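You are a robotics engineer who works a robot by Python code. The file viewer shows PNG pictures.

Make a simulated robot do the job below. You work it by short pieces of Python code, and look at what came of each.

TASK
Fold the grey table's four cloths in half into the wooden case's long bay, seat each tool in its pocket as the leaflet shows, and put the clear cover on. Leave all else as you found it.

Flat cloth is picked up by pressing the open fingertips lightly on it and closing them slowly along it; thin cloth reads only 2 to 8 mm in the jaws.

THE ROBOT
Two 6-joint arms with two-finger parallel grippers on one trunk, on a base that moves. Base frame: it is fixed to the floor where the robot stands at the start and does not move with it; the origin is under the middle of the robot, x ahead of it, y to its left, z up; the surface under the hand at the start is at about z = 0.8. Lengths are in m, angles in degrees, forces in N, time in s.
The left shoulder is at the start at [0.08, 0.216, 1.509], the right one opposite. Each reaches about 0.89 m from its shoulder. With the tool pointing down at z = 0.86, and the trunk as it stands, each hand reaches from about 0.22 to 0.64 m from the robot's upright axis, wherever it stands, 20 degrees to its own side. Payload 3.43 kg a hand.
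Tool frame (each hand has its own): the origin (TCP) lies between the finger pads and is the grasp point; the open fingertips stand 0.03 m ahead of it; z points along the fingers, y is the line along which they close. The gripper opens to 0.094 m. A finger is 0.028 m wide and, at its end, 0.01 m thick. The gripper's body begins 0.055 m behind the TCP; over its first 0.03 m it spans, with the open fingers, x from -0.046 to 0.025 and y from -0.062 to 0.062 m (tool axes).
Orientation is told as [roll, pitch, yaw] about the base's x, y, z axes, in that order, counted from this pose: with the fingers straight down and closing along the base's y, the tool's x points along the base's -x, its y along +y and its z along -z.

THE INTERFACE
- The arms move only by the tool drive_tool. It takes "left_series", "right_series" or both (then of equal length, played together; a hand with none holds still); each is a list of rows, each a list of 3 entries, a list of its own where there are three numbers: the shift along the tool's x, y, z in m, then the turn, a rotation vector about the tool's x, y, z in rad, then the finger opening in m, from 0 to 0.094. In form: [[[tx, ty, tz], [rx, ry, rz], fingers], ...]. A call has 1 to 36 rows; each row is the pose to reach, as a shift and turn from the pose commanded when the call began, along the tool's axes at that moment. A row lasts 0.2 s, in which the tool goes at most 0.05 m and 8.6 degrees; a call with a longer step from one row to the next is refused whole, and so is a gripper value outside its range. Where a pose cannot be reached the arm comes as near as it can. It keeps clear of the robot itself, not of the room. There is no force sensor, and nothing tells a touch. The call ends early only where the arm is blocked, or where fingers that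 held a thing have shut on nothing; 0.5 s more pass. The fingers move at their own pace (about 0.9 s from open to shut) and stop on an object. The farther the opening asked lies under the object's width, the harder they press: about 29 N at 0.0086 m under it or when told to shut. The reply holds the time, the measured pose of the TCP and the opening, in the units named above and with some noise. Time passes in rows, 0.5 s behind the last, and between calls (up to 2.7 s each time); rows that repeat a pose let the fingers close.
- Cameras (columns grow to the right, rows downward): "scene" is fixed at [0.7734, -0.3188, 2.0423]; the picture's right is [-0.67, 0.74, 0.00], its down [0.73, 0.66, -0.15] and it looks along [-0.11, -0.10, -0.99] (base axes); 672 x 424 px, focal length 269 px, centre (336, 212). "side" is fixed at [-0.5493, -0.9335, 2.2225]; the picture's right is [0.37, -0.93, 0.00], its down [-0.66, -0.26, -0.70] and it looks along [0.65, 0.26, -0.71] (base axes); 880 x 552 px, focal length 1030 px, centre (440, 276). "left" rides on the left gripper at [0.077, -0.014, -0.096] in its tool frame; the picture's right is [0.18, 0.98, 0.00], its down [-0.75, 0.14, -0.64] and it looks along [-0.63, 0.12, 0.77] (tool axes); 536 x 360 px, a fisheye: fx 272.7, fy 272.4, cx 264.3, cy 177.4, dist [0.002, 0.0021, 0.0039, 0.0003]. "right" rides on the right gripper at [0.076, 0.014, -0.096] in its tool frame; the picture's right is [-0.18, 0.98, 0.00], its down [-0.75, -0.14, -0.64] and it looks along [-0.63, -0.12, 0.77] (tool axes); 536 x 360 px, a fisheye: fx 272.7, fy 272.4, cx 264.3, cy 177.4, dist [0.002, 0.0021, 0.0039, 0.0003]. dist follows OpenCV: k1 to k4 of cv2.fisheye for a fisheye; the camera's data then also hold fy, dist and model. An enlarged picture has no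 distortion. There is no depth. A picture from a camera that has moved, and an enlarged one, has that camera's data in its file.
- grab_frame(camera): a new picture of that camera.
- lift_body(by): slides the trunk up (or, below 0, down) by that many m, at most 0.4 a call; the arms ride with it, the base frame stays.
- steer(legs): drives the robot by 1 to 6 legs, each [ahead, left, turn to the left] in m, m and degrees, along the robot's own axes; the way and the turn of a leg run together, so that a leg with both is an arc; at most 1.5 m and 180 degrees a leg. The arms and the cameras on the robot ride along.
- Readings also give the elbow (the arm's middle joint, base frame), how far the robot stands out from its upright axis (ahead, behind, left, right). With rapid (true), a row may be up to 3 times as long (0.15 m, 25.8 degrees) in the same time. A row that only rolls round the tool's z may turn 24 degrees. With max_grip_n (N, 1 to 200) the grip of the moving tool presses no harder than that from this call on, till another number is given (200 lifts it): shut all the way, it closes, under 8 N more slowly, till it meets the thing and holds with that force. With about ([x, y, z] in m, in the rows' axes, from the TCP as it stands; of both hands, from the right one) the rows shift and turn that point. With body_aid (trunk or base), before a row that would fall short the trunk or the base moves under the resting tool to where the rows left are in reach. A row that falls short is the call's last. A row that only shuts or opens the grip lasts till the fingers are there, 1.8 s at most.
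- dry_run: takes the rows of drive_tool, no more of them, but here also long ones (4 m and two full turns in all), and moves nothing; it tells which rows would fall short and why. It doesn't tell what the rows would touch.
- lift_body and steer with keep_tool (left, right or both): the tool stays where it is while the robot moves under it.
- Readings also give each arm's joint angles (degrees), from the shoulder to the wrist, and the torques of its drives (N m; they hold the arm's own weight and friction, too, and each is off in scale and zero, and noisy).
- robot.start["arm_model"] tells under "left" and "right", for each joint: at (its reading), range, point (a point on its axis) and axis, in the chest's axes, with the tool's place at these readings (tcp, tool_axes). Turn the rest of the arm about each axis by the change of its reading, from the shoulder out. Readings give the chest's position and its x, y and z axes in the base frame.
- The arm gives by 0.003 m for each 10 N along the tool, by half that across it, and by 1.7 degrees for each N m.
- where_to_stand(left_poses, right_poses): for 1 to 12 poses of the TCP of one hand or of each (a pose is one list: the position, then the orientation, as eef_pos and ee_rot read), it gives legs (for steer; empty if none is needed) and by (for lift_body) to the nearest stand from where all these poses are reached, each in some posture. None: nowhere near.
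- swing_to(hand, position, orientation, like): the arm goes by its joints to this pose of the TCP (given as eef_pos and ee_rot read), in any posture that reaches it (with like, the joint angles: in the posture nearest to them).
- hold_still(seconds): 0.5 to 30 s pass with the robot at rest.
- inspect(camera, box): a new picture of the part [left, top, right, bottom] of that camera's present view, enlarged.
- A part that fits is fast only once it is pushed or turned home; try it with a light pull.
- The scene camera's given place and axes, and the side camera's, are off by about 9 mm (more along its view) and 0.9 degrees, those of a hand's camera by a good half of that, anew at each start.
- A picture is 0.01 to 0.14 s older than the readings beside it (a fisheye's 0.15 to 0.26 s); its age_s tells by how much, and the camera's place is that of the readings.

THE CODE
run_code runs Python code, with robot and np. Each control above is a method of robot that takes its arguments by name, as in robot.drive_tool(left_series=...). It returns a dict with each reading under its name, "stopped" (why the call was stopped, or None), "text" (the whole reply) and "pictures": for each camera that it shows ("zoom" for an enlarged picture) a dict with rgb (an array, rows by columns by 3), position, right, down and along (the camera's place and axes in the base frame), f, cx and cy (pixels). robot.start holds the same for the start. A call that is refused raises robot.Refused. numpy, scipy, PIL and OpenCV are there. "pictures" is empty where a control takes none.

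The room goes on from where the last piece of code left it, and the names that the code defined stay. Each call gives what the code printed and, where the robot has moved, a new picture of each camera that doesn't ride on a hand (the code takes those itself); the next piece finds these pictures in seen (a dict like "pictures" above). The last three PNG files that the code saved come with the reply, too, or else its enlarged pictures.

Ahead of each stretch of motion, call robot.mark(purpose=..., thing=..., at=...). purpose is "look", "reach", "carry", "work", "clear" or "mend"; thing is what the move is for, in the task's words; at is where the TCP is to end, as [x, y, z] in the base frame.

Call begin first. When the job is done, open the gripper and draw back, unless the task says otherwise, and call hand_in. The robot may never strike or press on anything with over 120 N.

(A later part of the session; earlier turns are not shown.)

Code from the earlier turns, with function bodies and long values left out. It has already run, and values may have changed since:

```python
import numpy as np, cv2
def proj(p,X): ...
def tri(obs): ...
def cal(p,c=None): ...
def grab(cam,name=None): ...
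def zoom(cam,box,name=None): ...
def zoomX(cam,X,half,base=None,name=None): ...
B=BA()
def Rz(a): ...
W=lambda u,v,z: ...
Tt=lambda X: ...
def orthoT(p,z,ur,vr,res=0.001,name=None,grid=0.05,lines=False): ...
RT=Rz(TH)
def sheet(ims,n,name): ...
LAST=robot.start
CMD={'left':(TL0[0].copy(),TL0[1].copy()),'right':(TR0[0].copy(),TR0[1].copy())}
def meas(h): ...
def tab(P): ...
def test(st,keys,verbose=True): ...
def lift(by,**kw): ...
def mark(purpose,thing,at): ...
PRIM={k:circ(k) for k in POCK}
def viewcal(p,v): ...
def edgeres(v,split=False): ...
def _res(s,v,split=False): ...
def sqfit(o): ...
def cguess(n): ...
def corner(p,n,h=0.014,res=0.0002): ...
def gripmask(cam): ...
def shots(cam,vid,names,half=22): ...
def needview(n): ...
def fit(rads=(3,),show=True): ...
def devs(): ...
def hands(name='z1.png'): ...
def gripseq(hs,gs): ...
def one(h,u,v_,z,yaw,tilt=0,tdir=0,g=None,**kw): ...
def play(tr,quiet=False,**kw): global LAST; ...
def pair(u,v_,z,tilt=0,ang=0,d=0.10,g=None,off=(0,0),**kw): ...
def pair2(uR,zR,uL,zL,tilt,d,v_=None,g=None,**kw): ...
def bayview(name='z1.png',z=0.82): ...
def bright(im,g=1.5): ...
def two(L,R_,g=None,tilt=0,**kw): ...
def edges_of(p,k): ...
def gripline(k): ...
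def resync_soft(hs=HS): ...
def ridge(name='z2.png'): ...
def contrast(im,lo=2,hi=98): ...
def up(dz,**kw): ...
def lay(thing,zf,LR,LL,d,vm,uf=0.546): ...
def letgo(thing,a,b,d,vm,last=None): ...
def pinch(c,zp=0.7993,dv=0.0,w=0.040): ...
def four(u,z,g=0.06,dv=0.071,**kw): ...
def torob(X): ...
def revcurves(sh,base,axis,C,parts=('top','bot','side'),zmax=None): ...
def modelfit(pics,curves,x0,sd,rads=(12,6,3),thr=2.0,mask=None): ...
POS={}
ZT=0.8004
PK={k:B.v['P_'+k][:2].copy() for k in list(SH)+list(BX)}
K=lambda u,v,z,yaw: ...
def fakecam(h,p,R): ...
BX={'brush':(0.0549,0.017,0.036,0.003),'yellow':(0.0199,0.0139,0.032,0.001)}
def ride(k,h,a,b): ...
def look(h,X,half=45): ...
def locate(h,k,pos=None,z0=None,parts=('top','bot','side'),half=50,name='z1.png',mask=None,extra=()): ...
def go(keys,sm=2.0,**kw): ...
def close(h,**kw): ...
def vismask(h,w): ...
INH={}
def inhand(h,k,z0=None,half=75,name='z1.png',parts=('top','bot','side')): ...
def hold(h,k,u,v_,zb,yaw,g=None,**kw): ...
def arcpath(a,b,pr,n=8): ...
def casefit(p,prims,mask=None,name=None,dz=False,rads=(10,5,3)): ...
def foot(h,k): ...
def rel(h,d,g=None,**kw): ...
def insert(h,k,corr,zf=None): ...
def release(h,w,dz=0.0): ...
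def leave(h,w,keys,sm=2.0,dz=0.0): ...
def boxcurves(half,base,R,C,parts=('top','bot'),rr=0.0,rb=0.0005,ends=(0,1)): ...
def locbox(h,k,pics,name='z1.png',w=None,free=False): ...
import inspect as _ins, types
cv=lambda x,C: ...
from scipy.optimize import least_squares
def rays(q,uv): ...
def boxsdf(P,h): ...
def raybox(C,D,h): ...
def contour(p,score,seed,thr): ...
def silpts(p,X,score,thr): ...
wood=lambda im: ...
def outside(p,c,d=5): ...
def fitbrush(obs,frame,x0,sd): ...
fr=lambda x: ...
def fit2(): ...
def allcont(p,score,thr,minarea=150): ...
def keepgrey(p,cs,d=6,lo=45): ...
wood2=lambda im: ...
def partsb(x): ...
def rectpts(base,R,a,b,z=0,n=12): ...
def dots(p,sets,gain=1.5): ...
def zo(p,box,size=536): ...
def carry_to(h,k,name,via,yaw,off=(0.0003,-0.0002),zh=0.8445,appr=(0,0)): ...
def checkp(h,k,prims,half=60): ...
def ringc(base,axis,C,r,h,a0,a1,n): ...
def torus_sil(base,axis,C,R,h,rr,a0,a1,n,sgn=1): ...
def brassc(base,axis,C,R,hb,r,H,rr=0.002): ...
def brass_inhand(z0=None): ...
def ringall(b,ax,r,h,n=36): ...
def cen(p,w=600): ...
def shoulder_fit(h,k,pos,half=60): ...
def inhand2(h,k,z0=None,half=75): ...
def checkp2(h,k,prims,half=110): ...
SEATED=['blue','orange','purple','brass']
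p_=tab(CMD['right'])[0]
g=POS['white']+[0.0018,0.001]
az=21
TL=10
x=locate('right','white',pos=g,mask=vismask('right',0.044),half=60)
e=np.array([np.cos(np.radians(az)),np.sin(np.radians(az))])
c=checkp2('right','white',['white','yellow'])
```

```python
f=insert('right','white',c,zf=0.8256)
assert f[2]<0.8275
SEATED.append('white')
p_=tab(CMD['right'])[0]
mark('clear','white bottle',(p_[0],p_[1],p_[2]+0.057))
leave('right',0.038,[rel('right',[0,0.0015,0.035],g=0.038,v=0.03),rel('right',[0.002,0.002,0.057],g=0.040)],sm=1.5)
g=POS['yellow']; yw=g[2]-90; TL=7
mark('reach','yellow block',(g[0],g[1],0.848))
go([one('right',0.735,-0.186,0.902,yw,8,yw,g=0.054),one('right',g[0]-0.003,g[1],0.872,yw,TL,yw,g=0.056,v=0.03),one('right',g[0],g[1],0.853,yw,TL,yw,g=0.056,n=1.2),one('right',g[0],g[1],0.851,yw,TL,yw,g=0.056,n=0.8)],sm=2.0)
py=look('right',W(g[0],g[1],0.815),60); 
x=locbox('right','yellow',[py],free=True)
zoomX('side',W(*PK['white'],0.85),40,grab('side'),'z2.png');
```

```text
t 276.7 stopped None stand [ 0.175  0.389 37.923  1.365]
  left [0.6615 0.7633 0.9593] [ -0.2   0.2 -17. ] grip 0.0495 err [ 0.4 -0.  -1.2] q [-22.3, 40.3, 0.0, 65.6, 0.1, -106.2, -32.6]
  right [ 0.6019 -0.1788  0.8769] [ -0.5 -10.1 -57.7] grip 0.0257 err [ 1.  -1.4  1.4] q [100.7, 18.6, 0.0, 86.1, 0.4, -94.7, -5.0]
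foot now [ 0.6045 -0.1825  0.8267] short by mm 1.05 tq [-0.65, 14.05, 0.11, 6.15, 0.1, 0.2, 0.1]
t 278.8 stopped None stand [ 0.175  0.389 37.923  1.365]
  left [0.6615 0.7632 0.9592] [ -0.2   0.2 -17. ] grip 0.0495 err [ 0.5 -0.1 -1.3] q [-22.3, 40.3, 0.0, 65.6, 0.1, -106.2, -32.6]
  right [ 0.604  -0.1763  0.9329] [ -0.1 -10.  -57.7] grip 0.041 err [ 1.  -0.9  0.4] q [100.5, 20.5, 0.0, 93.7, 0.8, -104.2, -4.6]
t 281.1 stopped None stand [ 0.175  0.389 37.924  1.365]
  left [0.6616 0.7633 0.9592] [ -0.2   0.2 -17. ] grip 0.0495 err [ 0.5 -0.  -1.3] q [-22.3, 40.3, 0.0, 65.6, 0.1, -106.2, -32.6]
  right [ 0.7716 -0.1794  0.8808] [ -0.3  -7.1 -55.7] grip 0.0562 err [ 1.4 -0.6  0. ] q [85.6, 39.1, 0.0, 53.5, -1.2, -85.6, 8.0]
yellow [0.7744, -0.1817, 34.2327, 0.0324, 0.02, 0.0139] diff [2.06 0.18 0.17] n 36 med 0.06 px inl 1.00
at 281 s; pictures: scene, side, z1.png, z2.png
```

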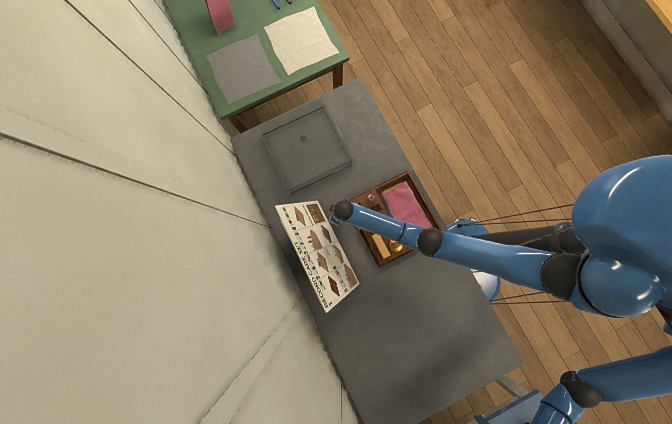

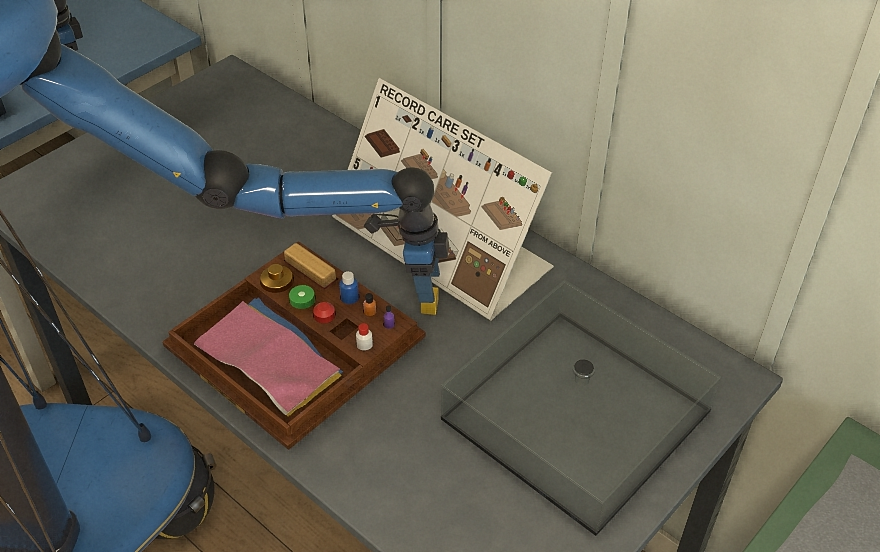

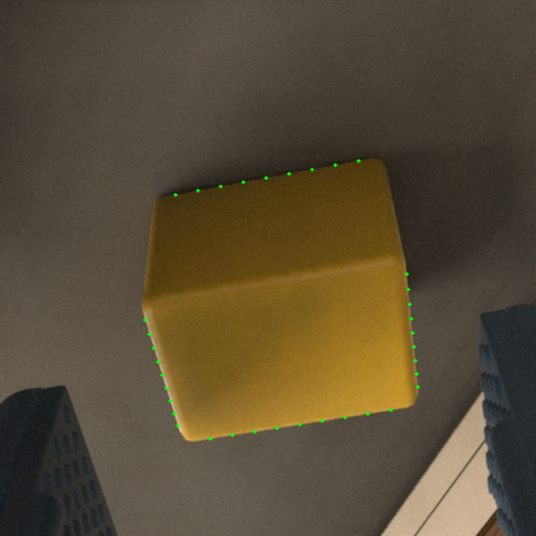

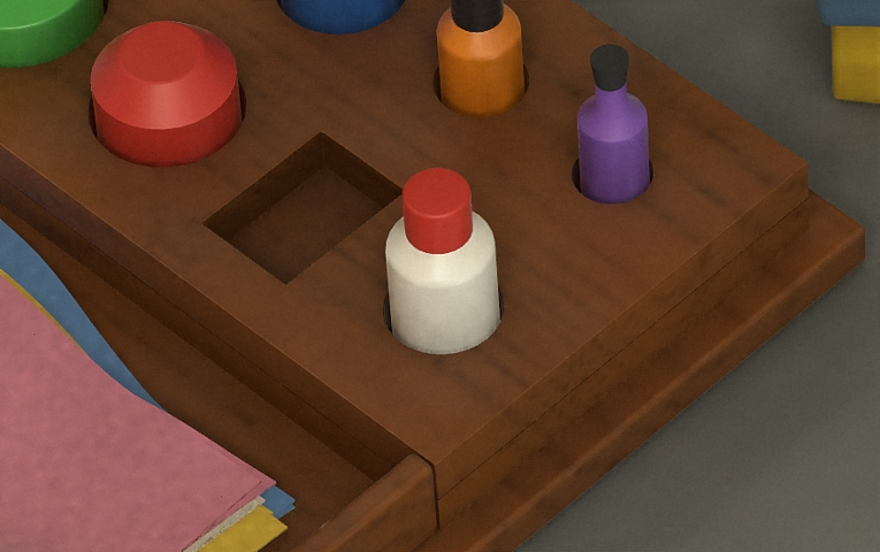

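```python
POS['yellow']=x[:3].copy(); BX['yellow']=(x[4],x[5],x[3],0.001)
yw=x[2]-90-0.2; e=np.array([np.cos(np.radians(yw)),np.sin(np.radians(yw))]); t=x[:2]-[0.0014,-0.0006]
mark('reach','yellow block',(x[0]-0.002,x[1]+0.003,0.848))
go([one('right',*t,0.838,yw,TL,yw,g=0.053,v=0.015),one('right',*(t+0.0006*e),0.8185,yw,TL,yw,g=0.050,v=0.012)],sm=1.5)
close('right')
def inbox(h,k,z0=None):
    tp,tR=meas(h); a,b,H,rr=BX[k]
    if z0 is not None: b0=(W(*POS[k][:2],z0)-tp)@tR; R0=tR.T@RT@Rz(np.radians(POS[k][2]))
    else: b0,_,R0=INH[k]
    p=look(h,tp+tR@(b0+R0[:,2]*H*0.5),75)
    cv=lambda x,C:boxcurves((a,b,H),tp+tR@(b0+R0@[x[0],x[1],0]),tR@R0@Rz(np.radians(x[2])),C,rr=rr)
    x,info,ims=modelfit([p],cv,np.zeros(3),[.001,.002,1],(14,8,5,3),mask=vismask(h,LAST[h+'_grip_width']),thr=1.0)
    sheet(ims,1,'z1.png'); R1=R0@Rz(np.radians(x[2])); INH[k]=(b0+R0@[x[0],x[1],0],R1[:,2],R1)
    Rw=RT.T@tR@R1; print(k,'change',np.round(x*[1000,1000,1],2),np.round(INH[k][0]*1000,2),info,'yaw now',np.degrees(np.arctan2(Rw[1,0],Rw[0,0])).round(2))
inbox('right','yellow',ZT)
```

```text
t 282.3 stopped None stand [ 0.175  0.389 37.923  1.365]
  left [0.6616 0.7632 0.9592] [ -0.2   0.2 -17. ] grip 0.0495 err [ 0.6 -0.1 -1.3] q [-22.3, 40.3, 0.0, 65.6, 0.1, -106.2, -32.6]
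  right [ 0.7726 -0.1789  0.8484] [ -0.3  -7.  -55.7] grip 0.0503 err [ 1.4 -0.4  0.1] q [85.5, 40.3, 0.0, 45.4, -1.3, -78.8, 8.3]
t 283.2 stopped None stand [ 0.175  0.389 37.93   1.365]
  left [0.6616 0.7632 0.9592] [ -0.2   0.2 -17. ] grip 0.0495 err [ 0.6 -0.1 -1.3] q [-22.3, 40.3, 0.0, 65.6, 0.1, -106.2, -32.6]
  right [ 0.7724 -0.1787  0.8483] [ -0.3  -7.1 -55.7] grip 0.039 err [ 1.2 -0.1  0. ] q [85.5, 40.2, 0.0, 45.6, -1.3, -78.8, 8.3]
yellow change [-0.    0.41  0.43] [ 3.02 -0.11 47.92] n 18 med 0.55 px inl 1.00 yaw now 34.66
at 283 s; pictures: scene, side, z1.png
```

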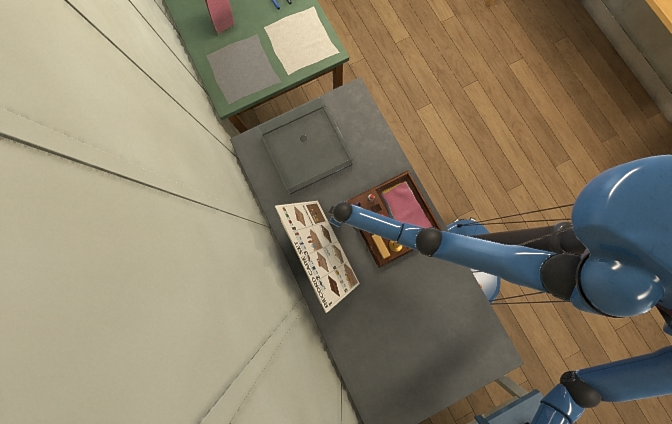

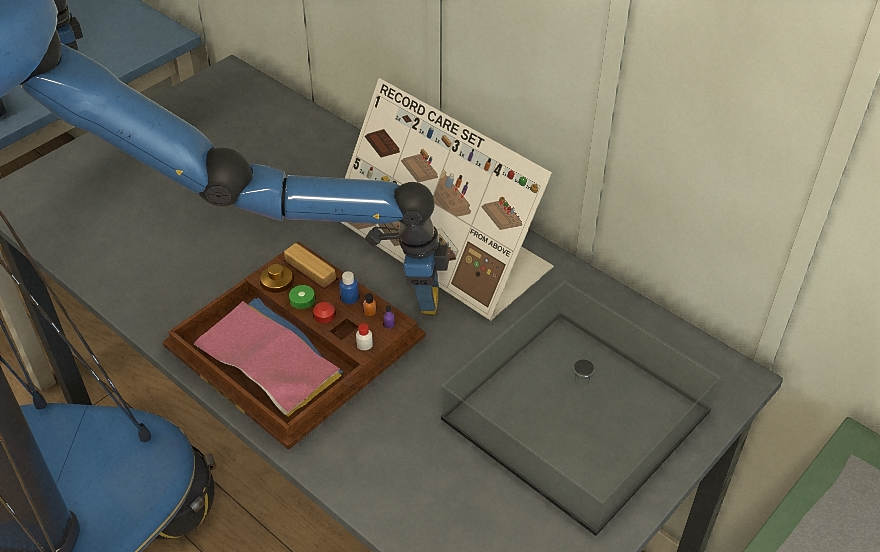

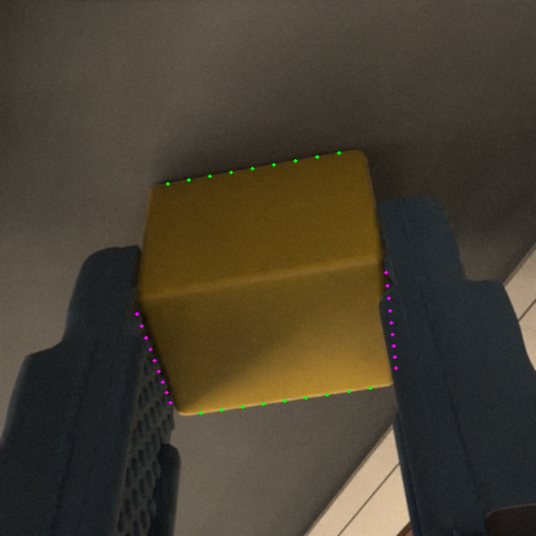

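```python
carry_to('right','yellow','yellow block',[(0.770,-0.178,0.85,-60,dict(v=0.035)),(0.735,-0.145,0.894,-80),(0.612,-0.131,0.894,-90.2),(0.603,-0.130,0.872,-90.2,dict(v=0.025))],-90.2,off=(-0.0005,0.0010),zh=0.8455)
inbox('right','yellow'); f,t=foot('right','yellow'); print('foot - pocket',np.round(1000*(f[:2]-PK['yellow']),2),f[2],t)
p=look('right',W(*PK['yellow'],0.845),90); zd=zoomX('side',W(*PK['yellow'],0.85),30,grab('side'))
tp,tR=meas('right'); b0,_,R0=INH['yellow']
sets=[(rectpts(tp+tR@b0,tR@R0,0.02,0.0139,0.0003,8),(255,255,0)),(rectpts(W(*PK['yellow'],0.8398),RT@Rz(np.radians(0.1)),0.0214,0.0154,0,8),(0,255,0))]
sheet([dots(p,sets),dots(zd,sets)],2,'z2.png')
```

```text
t 285.8 stopped None stand [ 0.175  0.389 37.923  1.365]
  left [0.6616 0.7633 0.9592] [ -0.2   0.2 -17. ] grip 0.0495 err [ 0.5 -0.  -1.3] q [-22.3, 40.3, 0.0, 65.6, 0.1, -106.2, -32.6]
  right [ 0.6045 -0.1281  0.894 ] [ -0.4  -7.2 -90.2] grip 0.039 err [ 1.1 -1.2  0.6] q [95.5, 14.7, 0.0, 95.2, -4.3, -104.0, 31.4]
yellow change [ 0.   -0.13  0.07] [ 2.89 -0.11 47.94] n 17 med 0.58 px inl 0.88 yaw now 0.18
foot - pocket [ 0.93 -0.84] 0.8461791956111889 [0.06870199 0.1636561 ]
at 286 s; pictures: scene, side, z1.png, z2.png
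```

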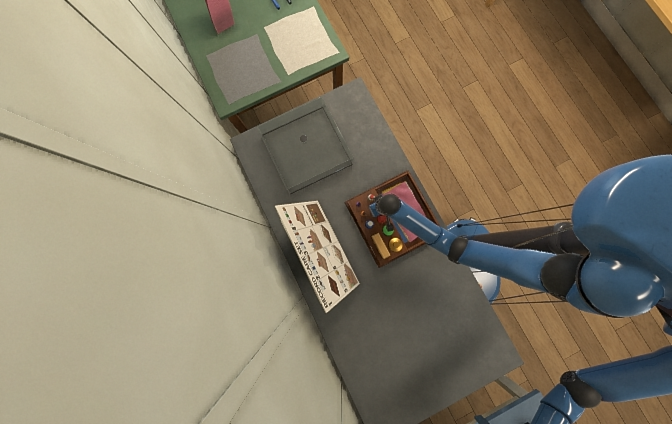

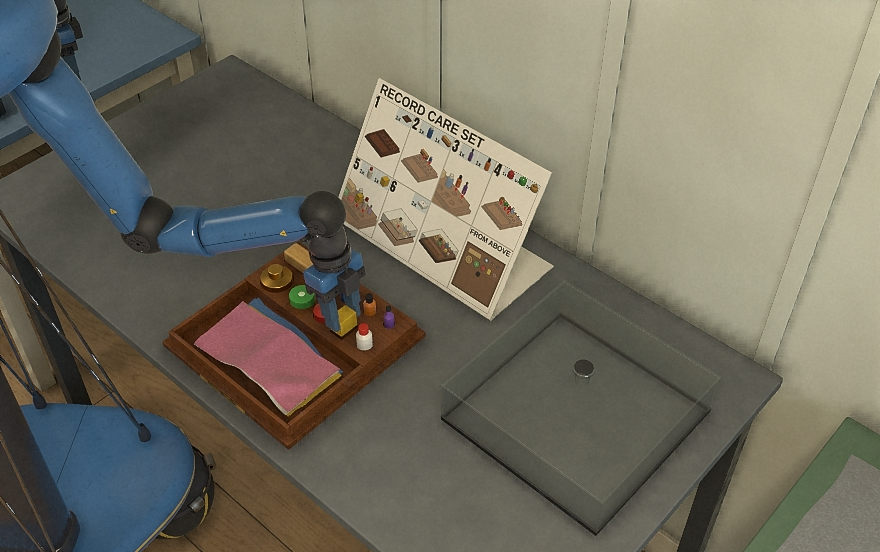

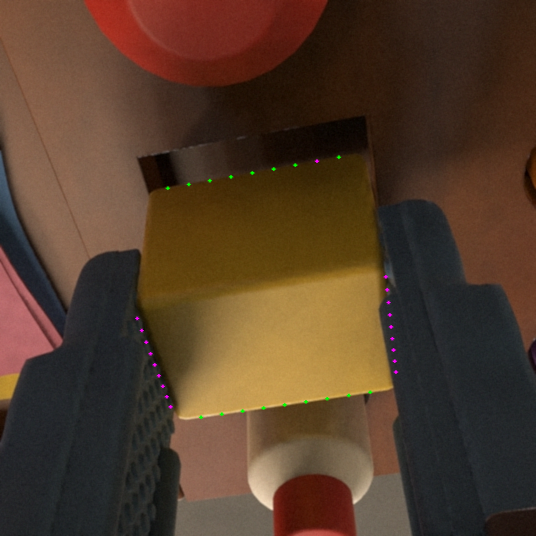

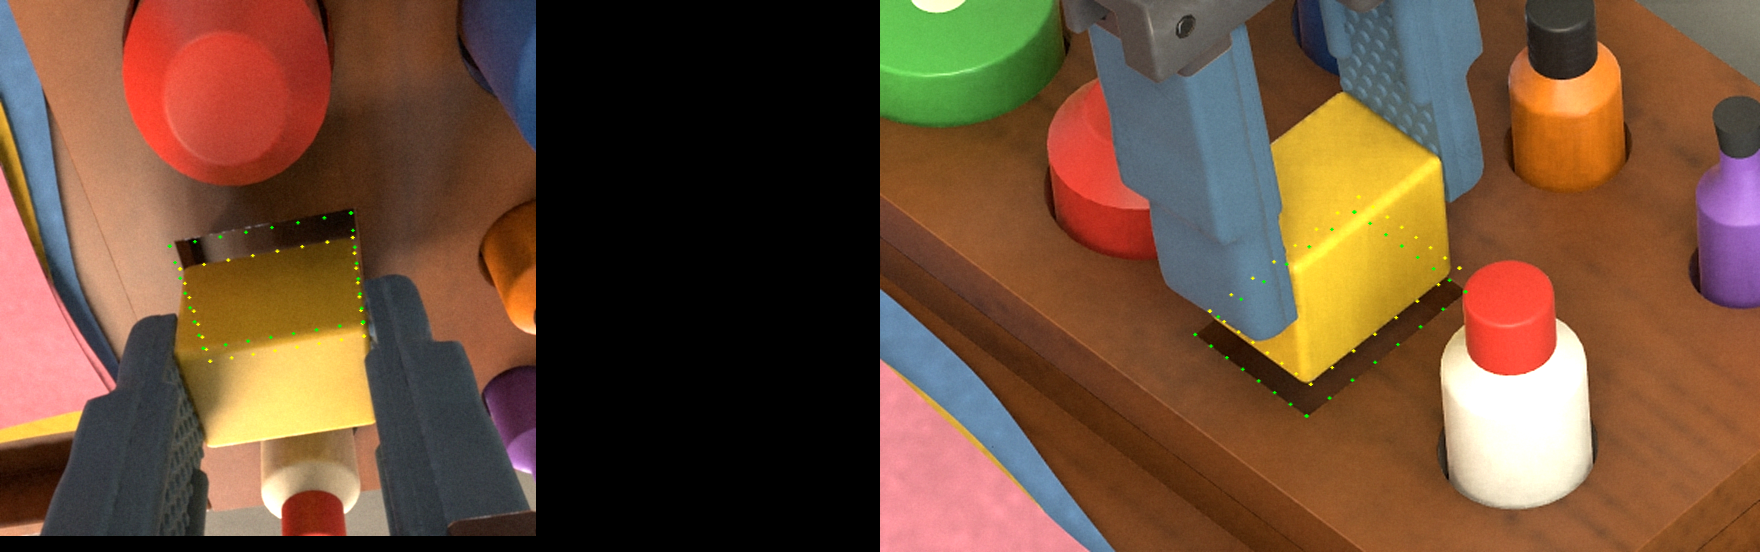

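```python
f=insert('right','yellow',(0.0,0.0012),zf=0.8256)
p=look('right',W(*PK['yellow'],0.845),90); zd=zoomX('side',W(*PK['yellow'],0.85),30,grab('side')); sheet([dots(p,[]),dots(zd,[])],2,'z1.png')
```

```text
t 287.3 stopped None stand [ 0.175  0.389 37.923  1.365]
  left [0.6613 0.7634 0.9593] [ -0.2   0.2 -17. ] grip 0.0495 err [ 0.3  0.1 -1.2] q [-22.3, 40.3, 0.0, 65.6, 0.1, -106.2, -32.6]
  right [ 0.6044 -0.1263  0.8745] [ -0.4  -7.2 -90.2] grip 0.039 err [ 1.  -0.7  1.7] q [95.4, 13.9, 0.0, 92.8, -4.3, -100.7, 31.8]
foot now [ 0.6045 -0.1299  0.8266] short by mm 1.0 tq [-0.06, 12.88, 0.13, 5.91, 0.03, 0.08, 0.09]
at 287 s; pictures: scene, side, z1.png
```

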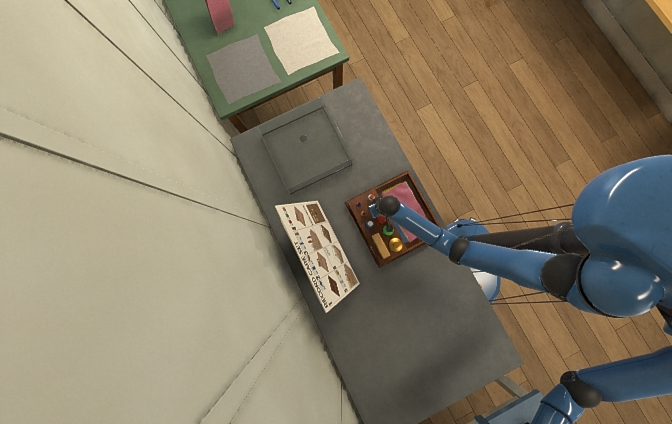

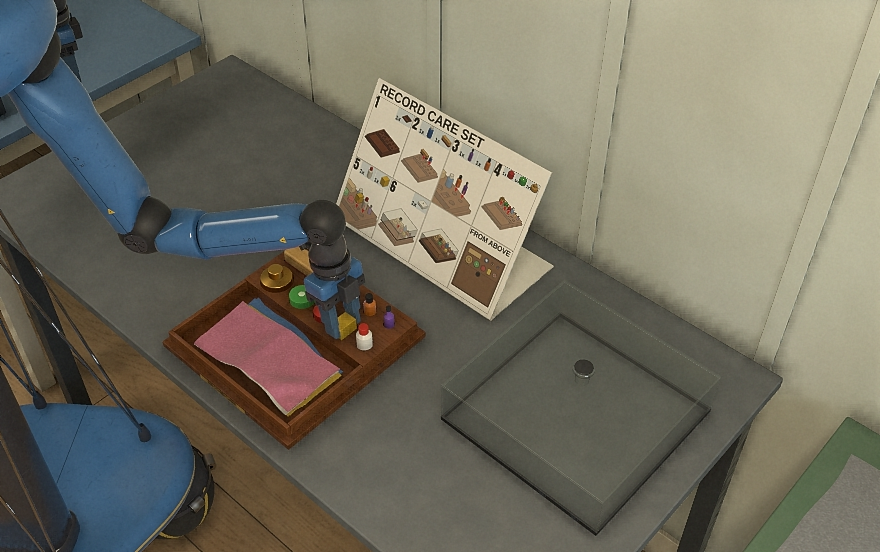

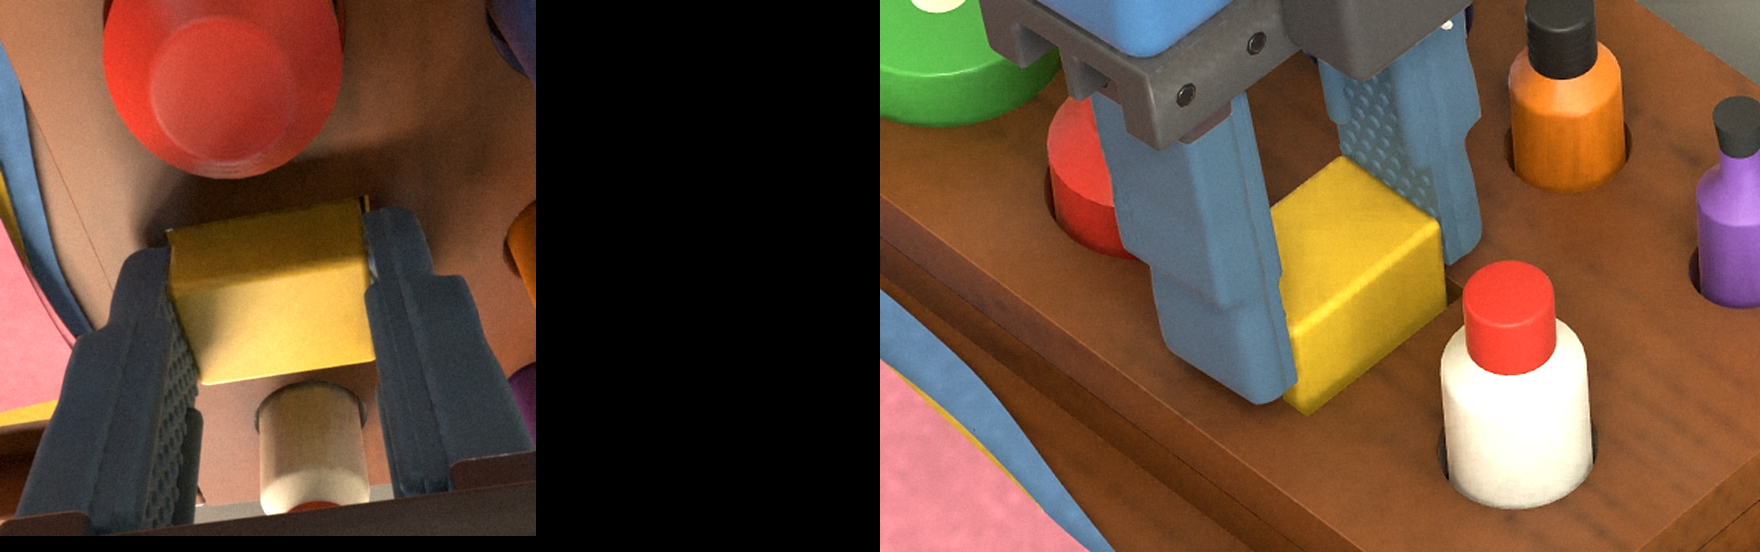

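```python
D3=grab('side'); S3=grab('scene')
kd=zoomX('side',W(0.756,-0.536,0.91),18,D3); ks_=zoomX('scene',W(0.756,-0.536,0.91),9,S3)
sheet([dots(kd,[]),dots(ks_,[])],2,'z1.png')
CN={'NL':(0.596,-0.370),'NR':(0.591,-0.697),'FR':(0.918,-0.701),'FL':(0.922,-0.374)}
ZD={k:zoomX('side',W(*v,0.845),30,D3) for k,v in CN.items()}
ZS={k:zoomX('scene',W(*v,0.845),11,S3) for k,v in CN.items()}
sheet([dots(ZD[k],[],1.7) for k in CN],2,'z2.png'); sheet([dots(ZS[k],[],1.7) for k in CN],2,'z3.png')
```

```text
at 287 s; pictures: z1.png, z2.png, z3.png
```

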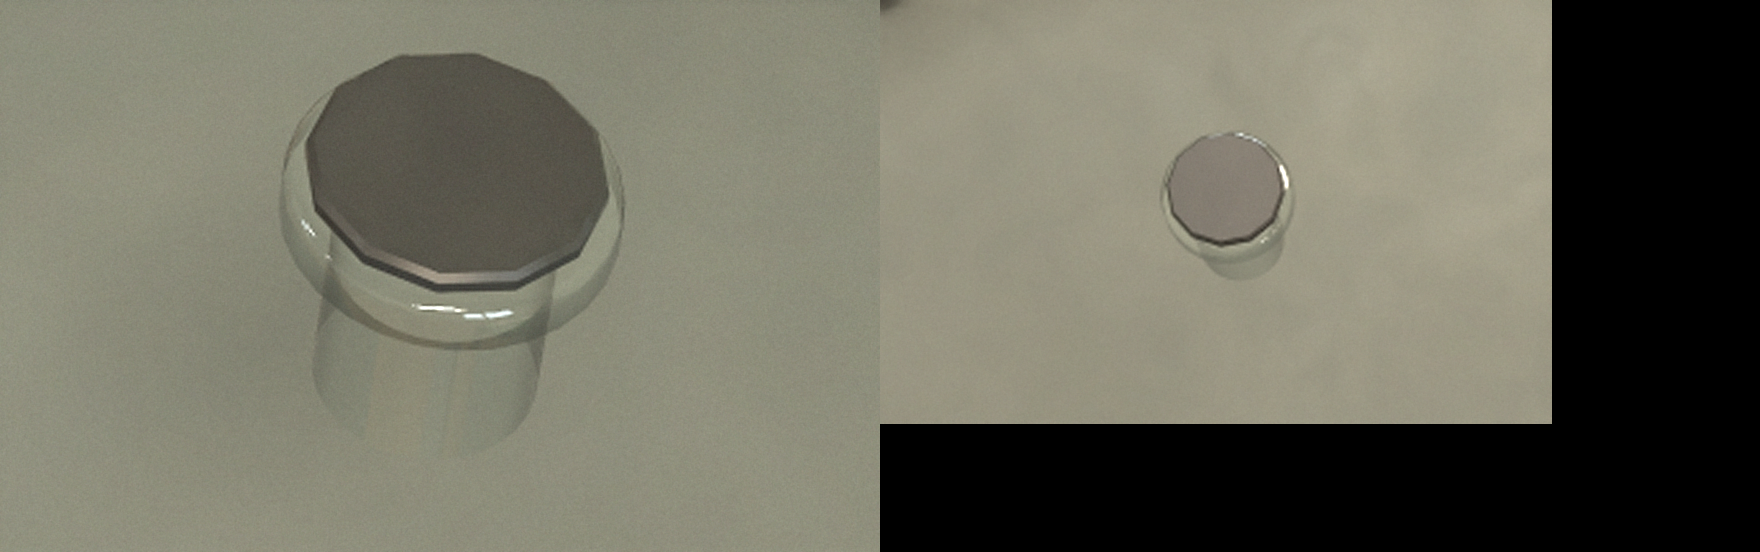

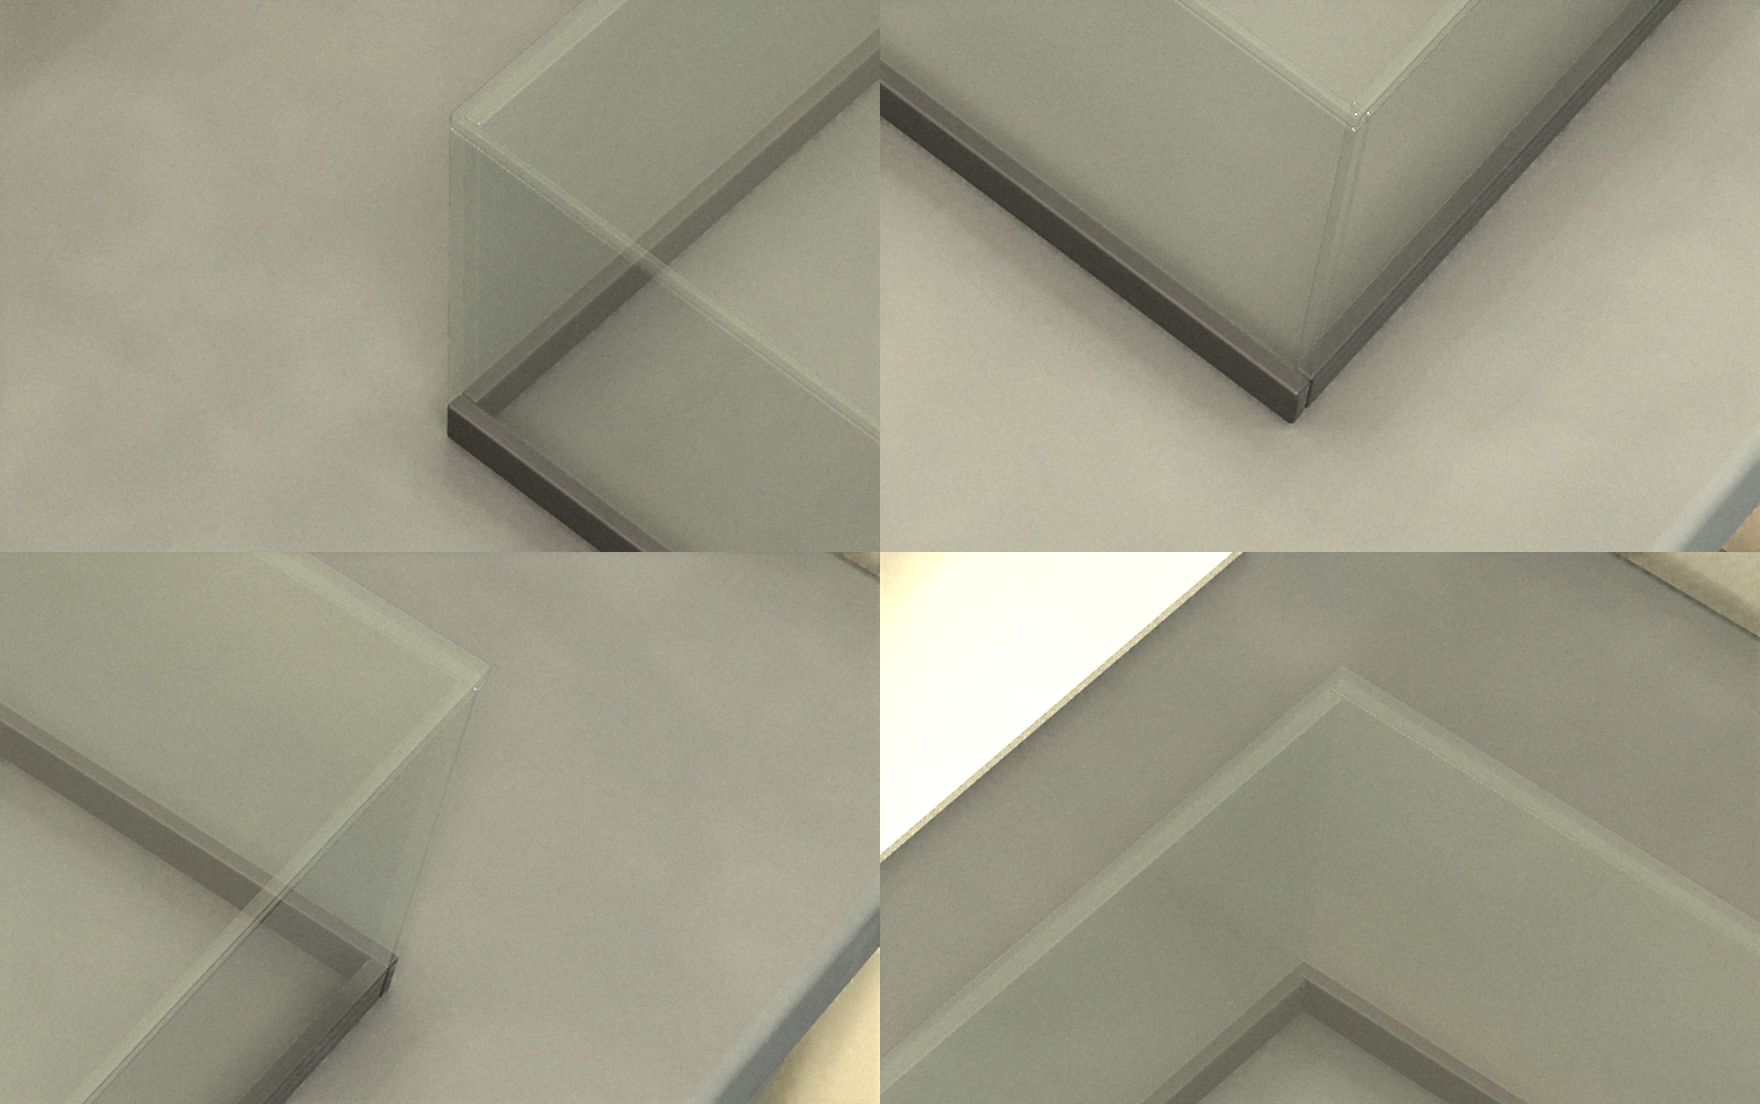

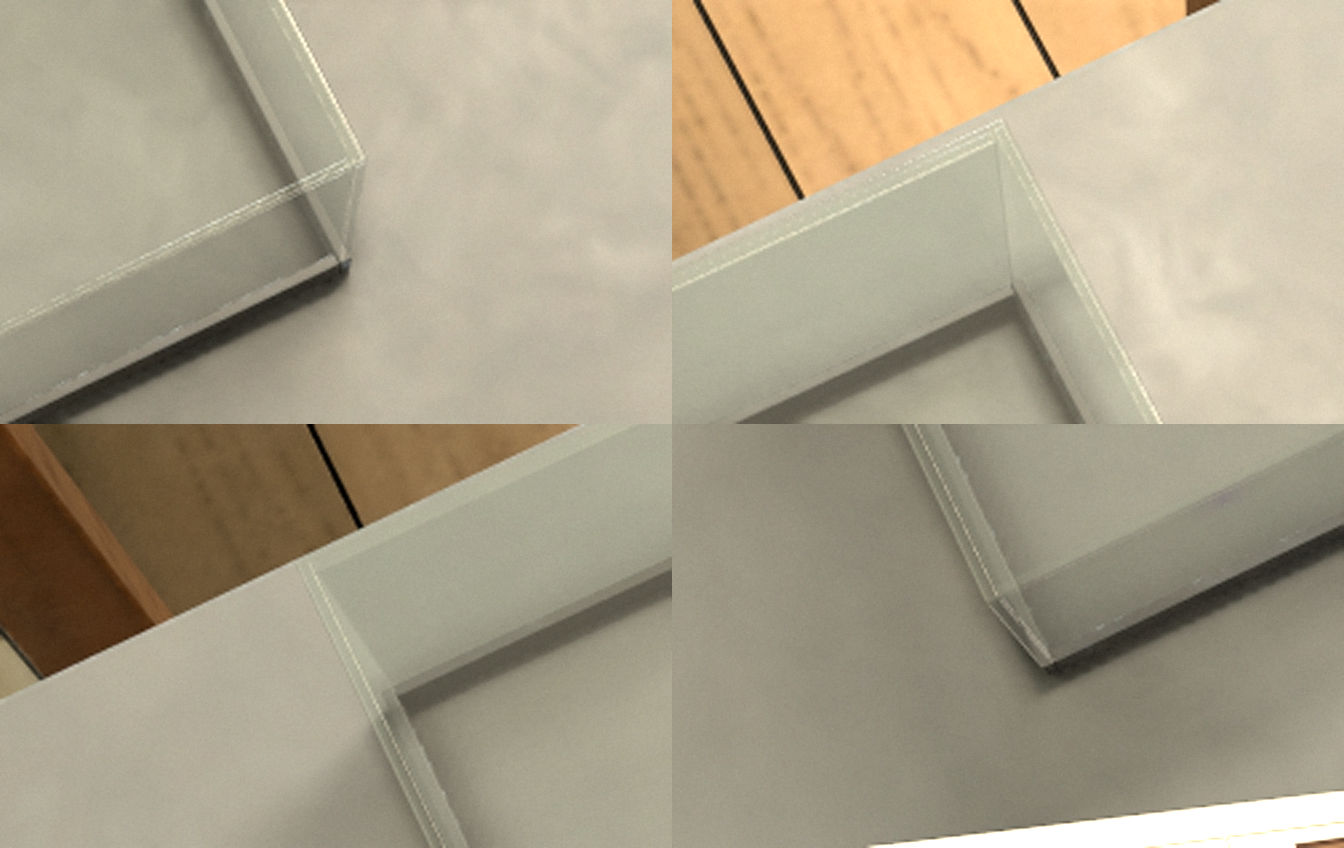

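```python
SG={'NL':(-1,1),'NR':(-1,-1),'FR':(1,-1),'FL':(1,1)}
pts=[(ZD,'NL','o',0,(447,436)),(ZD,'NL','o',1,(447,406)),(ZD,'NL','o',2,(449,120)),(ZD,'NR','o',0,(413,424)),(ZD,'NR','o',1,(417,392)),(ZD,'NR','o',2,(473,125)),
(ZD,'FR','o',1,(398,406)),(ZD,'FR','o',2,(491,114)),(ZD,'FL','i',0,(422,460)),(ZD,'FL','i',1,(425,427)),(ZD,'FL','o',1,(425,411)),(ZD,'FL','o',2,(463,114)),
(ZS,'NL','o',1,(350,263)),(ZS,'NL','o',2,(367,160)),(ZS,'NR','i',1,(343,294)),(ZS,'NR','o',2,(330,120)),(ZS,'FR','i',1,(397,273)),(ZS,'FR','o',2,(299,139)),(ZS,'FL','o',1,(373,243)),(ZS,'FL','o',2,(313,176))]
def cvpt(x,k,io,lv):
    a,b=x[3]-(x[5] if io=='i' else 0),x[4]-(x[5] if io=='i' else 0); s=SG[k]
    return W(*(x[:2]+Rz(np.radians(x[2]))[:2,:2]@[s[0]*a,s[1]*b]),ZT+[0,x[6],x[7]][lv])
def res(x): return np.concatenate([(proj(cal(Z[k]),cvpt(x,k,io,lv)+(W(x[8],x[9],0) if Z is ZS else 0))-uv) for Z,k,io,lv,uv in pts])
s=least_squares(res,[0.757,-0.536,-0.7,0.164,0.164,0.004,0.008,0.091,0,0],x_scale=[.001,.001,.3,.001,.001,.001,.001,.001,.001,.001],loss='soft_l1')
CV=s.x; print(np.round(CV,4).tolist()); print(np.round(s.fun.reshape(-1,2),1).tolist())
# knob
print('cap centre',Tt(tri([(cal(kd),(457,163)),(cal(ks_),(1226-880,188))])) if False else '')
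def onzT(p,uv,z):
    q=cal(p); d=rays(q,[uv])[0]; return Tt(q['position']+d*(z-q['position'][2])/d[2])
for z in (0.925,0.929,0.933): print(z,onzT(kd,(457,163),z)[:2],onzT(ks_,(346,188),z)[:2])
q=cal(kd); dist=np.linalg.norm(W(0.756,-0.536,0.92)-q['position']); mm=dist/q['f']; print('mm/px',mm*1000,'cap',(609-306)*mm,'flange',(625-280)*mm,'stem',(545-315)*mm)
print('stem foot',onzT(kd,(427,375),ZT+CV[7]))
Cc=W(CV[0],CV[1],0)
for z in np.arange(0.89,0.936,0.005): print(round(z,3),np.round(proj(q,Cc+[0,0,z])),np.round(proj(cal(ks_),Cc+W(CV[8],CV[9],z))))
```

```text
[0.7551, -0.536, -0.5681, 0.1626, 0.1628, 0.0033, 0.0091, 0.0942, 0.0001, 0.0005]
[[0.3, 0.3], [0.5, 0.5], [-0.2, -2.2], [-2.0, 0.9], [0.0, 4.6], [2.8, -3.1], [0.9, -0.5], [-1.0, 2.4], [0.3, -2.7], [1.2, -0.2], [-1.6, -1.5], [-2.1, 1.2], [-0.2, -3.8], [-1.8, -1.0], [0.8, 1.1], [0.8, 1.8], [0.7, 0.2], [-1.8, -1.1], [-1.0, 0.4], [2.3, 0.3]]
cap centre 
0.925 [ 0.75939478 -0.53367422] [ 0.75461685 -0.53783755]
0.929 [ 0.75648619 -0.53532746] [ 0.75491287 -0.53601403]
0.933 [ 0.7535776 -0.5369807] [ 0.75520889 -0.53419052]
mm/px 0.1068581931361805 cap 0.03237803252026269 flange 0.03686607663198227 stem 0.024577384421321513
stem foot [ 0.75594476 -0.5361361   0.89456829]
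0.89 [416. 406.] [364. 248.]
0.895 [421. 376.] [362. 241.]
0.9 [426. 347.] [360. 234.]
0.905 [431. 317.] [358. 226.]
0.91 [435. 288.] [355. 219.]
0.915 [440. 258.] [353. 211.]
0.92 [445. 228.] [350. 204.]
0.925 [450. 198.] [348. 196.]
0.93 [455. 168.] [346. 188.]
0.935 [460. 138.] [343. 181.]
at 287 s; pictures: none, as the robot has not moved
```

```python
KN=np.array([0.7552,-0.5360]); CC=np.array([0.5448,-0.0602])
for st in [(0.08,-0.16,38,1.505),(0.05,-0.20,38,1.505),(0.10,-0.14,25,1.505)]:
  for tl in (5,):
    ks=[one('right',*KN,0.95,0,tl,0),one('right',*KN,0.90,0,tl,0),one('right',0.745,-0.535,1.0,0,tl,0),one('right',0.66,-0.45,1.014,0,tl,0),one('right',0.60,-0.25,1.014,0,tl,0),one('right',*CC,1.014,0,tl,0),one('right',*CC,0.91,0,tl,0)]
    test(st,ks)
for uv in [(605,178),(620,200),(590,10),(640,75)]:
    q=cal(S3); d=rays(q,[uv])[0]; print(uv,np.round(Tt(q['position']+d*(0-q['position'][2])/d[2]),2))
print({k:np.round(v,4) for k,v in B.v.items() if not k.startswith('P_')})
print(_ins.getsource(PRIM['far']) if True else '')
```

```text
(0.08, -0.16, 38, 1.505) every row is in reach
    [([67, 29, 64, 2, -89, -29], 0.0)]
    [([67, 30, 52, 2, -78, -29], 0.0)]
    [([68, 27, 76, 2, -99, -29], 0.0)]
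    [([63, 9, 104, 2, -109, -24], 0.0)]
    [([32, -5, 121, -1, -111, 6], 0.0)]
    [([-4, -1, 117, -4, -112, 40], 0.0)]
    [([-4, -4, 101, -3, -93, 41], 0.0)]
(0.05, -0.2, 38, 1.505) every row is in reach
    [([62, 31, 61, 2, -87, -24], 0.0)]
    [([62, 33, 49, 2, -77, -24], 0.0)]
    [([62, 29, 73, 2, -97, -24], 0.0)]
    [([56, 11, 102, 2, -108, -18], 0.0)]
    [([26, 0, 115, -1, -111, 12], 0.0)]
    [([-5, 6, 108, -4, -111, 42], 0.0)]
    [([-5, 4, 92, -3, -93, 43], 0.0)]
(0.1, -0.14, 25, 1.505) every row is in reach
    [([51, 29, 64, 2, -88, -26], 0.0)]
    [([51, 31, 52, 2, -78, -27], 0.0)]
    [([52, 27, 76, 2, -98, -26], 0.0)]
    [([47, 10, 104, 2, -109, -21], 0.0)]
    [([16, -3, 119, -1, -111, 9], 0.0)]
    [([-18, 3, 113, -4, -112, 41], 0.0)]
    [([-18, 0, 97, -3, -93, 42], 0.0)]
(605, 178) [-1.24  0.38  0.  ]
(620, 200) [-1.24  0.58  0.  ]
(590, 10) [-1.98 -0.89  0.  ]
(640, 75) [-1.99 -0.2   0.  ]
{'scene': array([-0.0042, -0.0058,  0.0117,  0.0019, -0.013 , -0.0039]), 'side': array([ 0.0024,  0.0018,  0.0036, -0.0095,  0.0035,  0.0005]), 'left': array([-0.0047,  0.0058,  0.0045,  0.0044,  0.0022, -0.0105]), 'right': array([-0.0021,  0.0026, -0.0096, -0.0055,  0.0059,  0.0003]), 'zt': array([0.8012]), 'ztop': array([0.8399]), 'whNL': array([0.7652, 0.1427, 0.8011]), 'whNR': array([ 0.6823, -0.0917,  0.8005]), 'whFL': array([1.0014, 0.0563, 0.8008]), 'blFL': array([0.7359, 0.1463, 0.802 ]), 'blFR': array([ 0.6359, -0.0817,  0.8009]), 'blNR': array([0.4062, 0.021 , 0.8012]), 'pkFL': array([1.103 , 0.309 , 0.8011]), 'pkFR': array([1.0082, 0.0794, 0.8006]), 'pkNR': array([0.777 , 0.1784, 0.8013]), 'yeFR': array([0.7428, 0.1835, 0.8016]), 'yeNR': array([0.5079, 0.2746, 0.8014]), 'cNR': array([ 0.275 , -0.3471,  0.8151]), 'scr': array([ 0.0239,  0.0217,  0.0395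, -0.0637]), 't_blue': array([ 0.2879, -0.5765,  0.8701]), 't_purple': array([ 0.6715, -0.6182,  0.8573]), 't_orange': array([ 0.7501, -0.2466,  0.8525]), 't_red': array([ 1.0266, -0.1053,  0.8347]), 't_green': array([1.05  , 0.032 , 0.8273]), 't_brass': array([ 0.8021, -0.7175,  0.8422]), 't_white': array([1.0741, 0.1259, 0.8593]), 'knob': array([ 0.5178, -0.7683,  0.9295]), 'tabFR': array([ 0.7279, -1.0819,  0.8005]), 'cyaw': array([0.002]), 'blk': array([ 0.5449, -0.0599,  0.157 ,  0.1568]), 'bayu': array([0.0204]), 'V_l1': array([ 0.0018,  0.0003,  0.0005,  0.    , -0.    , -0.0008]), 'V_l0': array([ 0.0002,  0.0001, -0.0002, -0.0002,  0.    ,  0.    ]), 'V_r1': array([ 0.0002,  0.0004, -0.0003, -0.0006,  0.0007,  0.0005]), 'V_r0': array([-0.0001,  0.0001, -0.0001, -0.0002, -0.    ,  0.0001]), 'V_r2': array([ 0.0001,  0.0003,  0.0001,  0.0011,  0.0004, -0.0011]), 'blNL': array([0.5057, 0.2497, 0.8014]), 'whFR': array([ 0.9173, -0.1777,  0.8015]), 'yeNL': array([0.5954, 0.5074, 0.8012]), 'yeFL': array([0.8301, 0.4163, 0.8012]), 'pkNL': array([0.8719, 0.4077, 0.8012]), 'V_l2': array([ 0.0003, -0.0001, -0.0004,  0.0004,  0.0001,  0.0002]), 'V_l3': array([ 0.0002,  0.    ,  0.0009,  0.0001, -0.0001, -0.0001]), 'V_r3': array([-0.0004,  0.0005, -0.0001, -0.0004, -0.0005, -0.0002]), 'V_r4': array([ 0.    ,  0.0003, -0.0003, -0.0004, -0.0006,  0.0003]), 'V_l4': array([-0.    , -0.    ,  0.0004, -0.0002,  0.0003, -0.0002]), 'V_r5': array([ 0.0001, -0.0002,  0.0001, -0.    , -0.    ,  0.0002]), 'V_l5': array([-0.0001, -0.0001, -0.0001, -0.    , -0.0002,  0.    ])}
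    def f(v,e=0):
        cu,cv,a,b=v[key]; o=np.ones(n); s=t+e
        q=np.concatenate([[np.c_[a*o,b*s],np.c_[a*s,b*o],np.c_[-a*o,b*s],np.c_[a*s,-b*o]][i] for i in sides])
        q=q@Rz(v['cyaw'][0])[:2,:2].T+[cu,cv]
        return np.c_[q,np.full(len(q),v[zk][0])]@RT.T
at 287 s; pictures: scene, side
```

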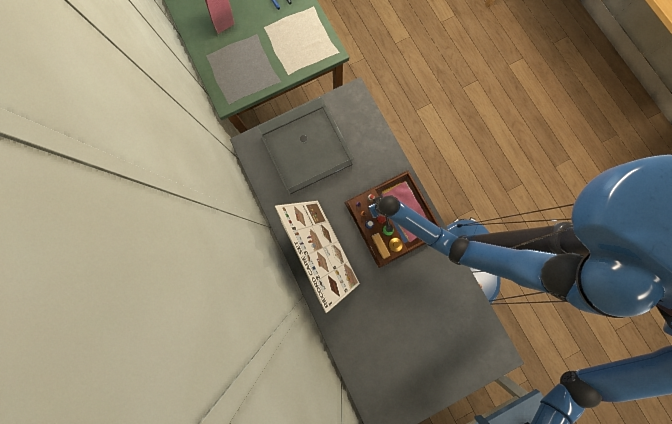

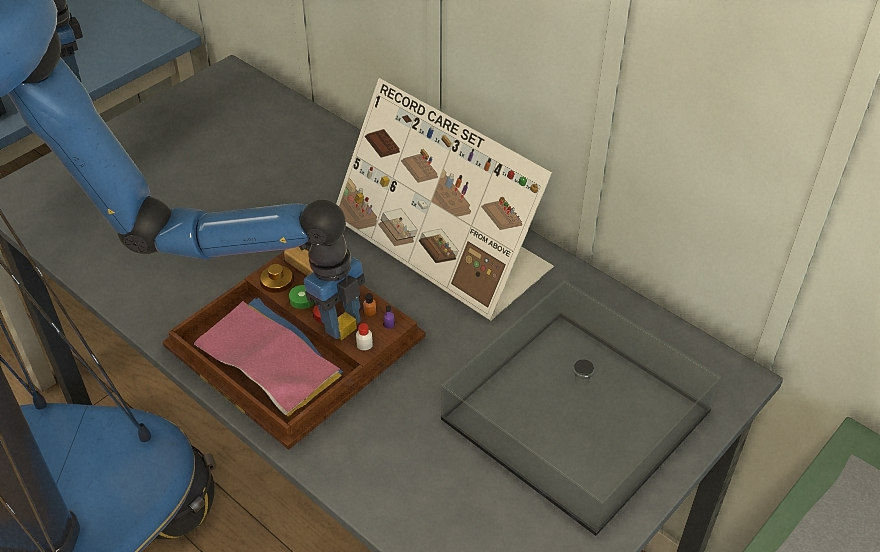

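```python
p_=tab(CMD['right'])[0]
mark('clear','yellow block',(p_[0],p_[1],p_[2]+0.14))
tr,s=release('right',0.049); play(tr)
lift(0.14)
D4=grab('side'); S4=grab('scene')
zoom('side',[155,230,435,455],'z1.png')
zs=zoomX('scene',W(0.545,-0.06,0.83),52,S4); orthoT(zs,0.822,(0.36,0.73),(-0.25,0.13),res=0.0005,name='z2.png')
grab('right','z3.png');
```

```text
t 288.3 stopped None stand [ 0.175  0.389 37.924  1.365]
  left [0.6615 0.7632 0.9592] [ -0.2   0.2 -17. ] grip 0.0495 err [ 0.5 -0.1 -1.3] q [-22.3, 40.3, 0.0, 65.6, 0.1, -106.2, -32.6]
  right [ 0.6046 -0.1262  0.873 ] [ -0.4  -7.2 -90.2] grip 0.0488 err [ 1.3 -0.5  0.2] q [95.4, 13.8, 0.0, 92.7, -4.3, -100.6, 31.8]
t 290.5 stopped None stand [ 0.175  0.389 37.923  1.505]
  left [0.6618 0.7632 1.0987] [ -0.2   0.2 -17. ] grip 0.0495 err [ 0.4 -0.2 -0.7] q [-22.3, 40.3, 0.0, 65.6, 0.1, -106.2, -32.6]
  right [ 0.6048 -0.1263  1.0127] [ -0.4  -7.2 -90.2] grip 0.0488 err [-0.4  0.3 -0.1] q [95.4, 13.8, 0.0, 92.7, -4.3, -100.6, 31.8]
at 291 s; pictures: scene, side, z1.png, z2.png, z3.png
```

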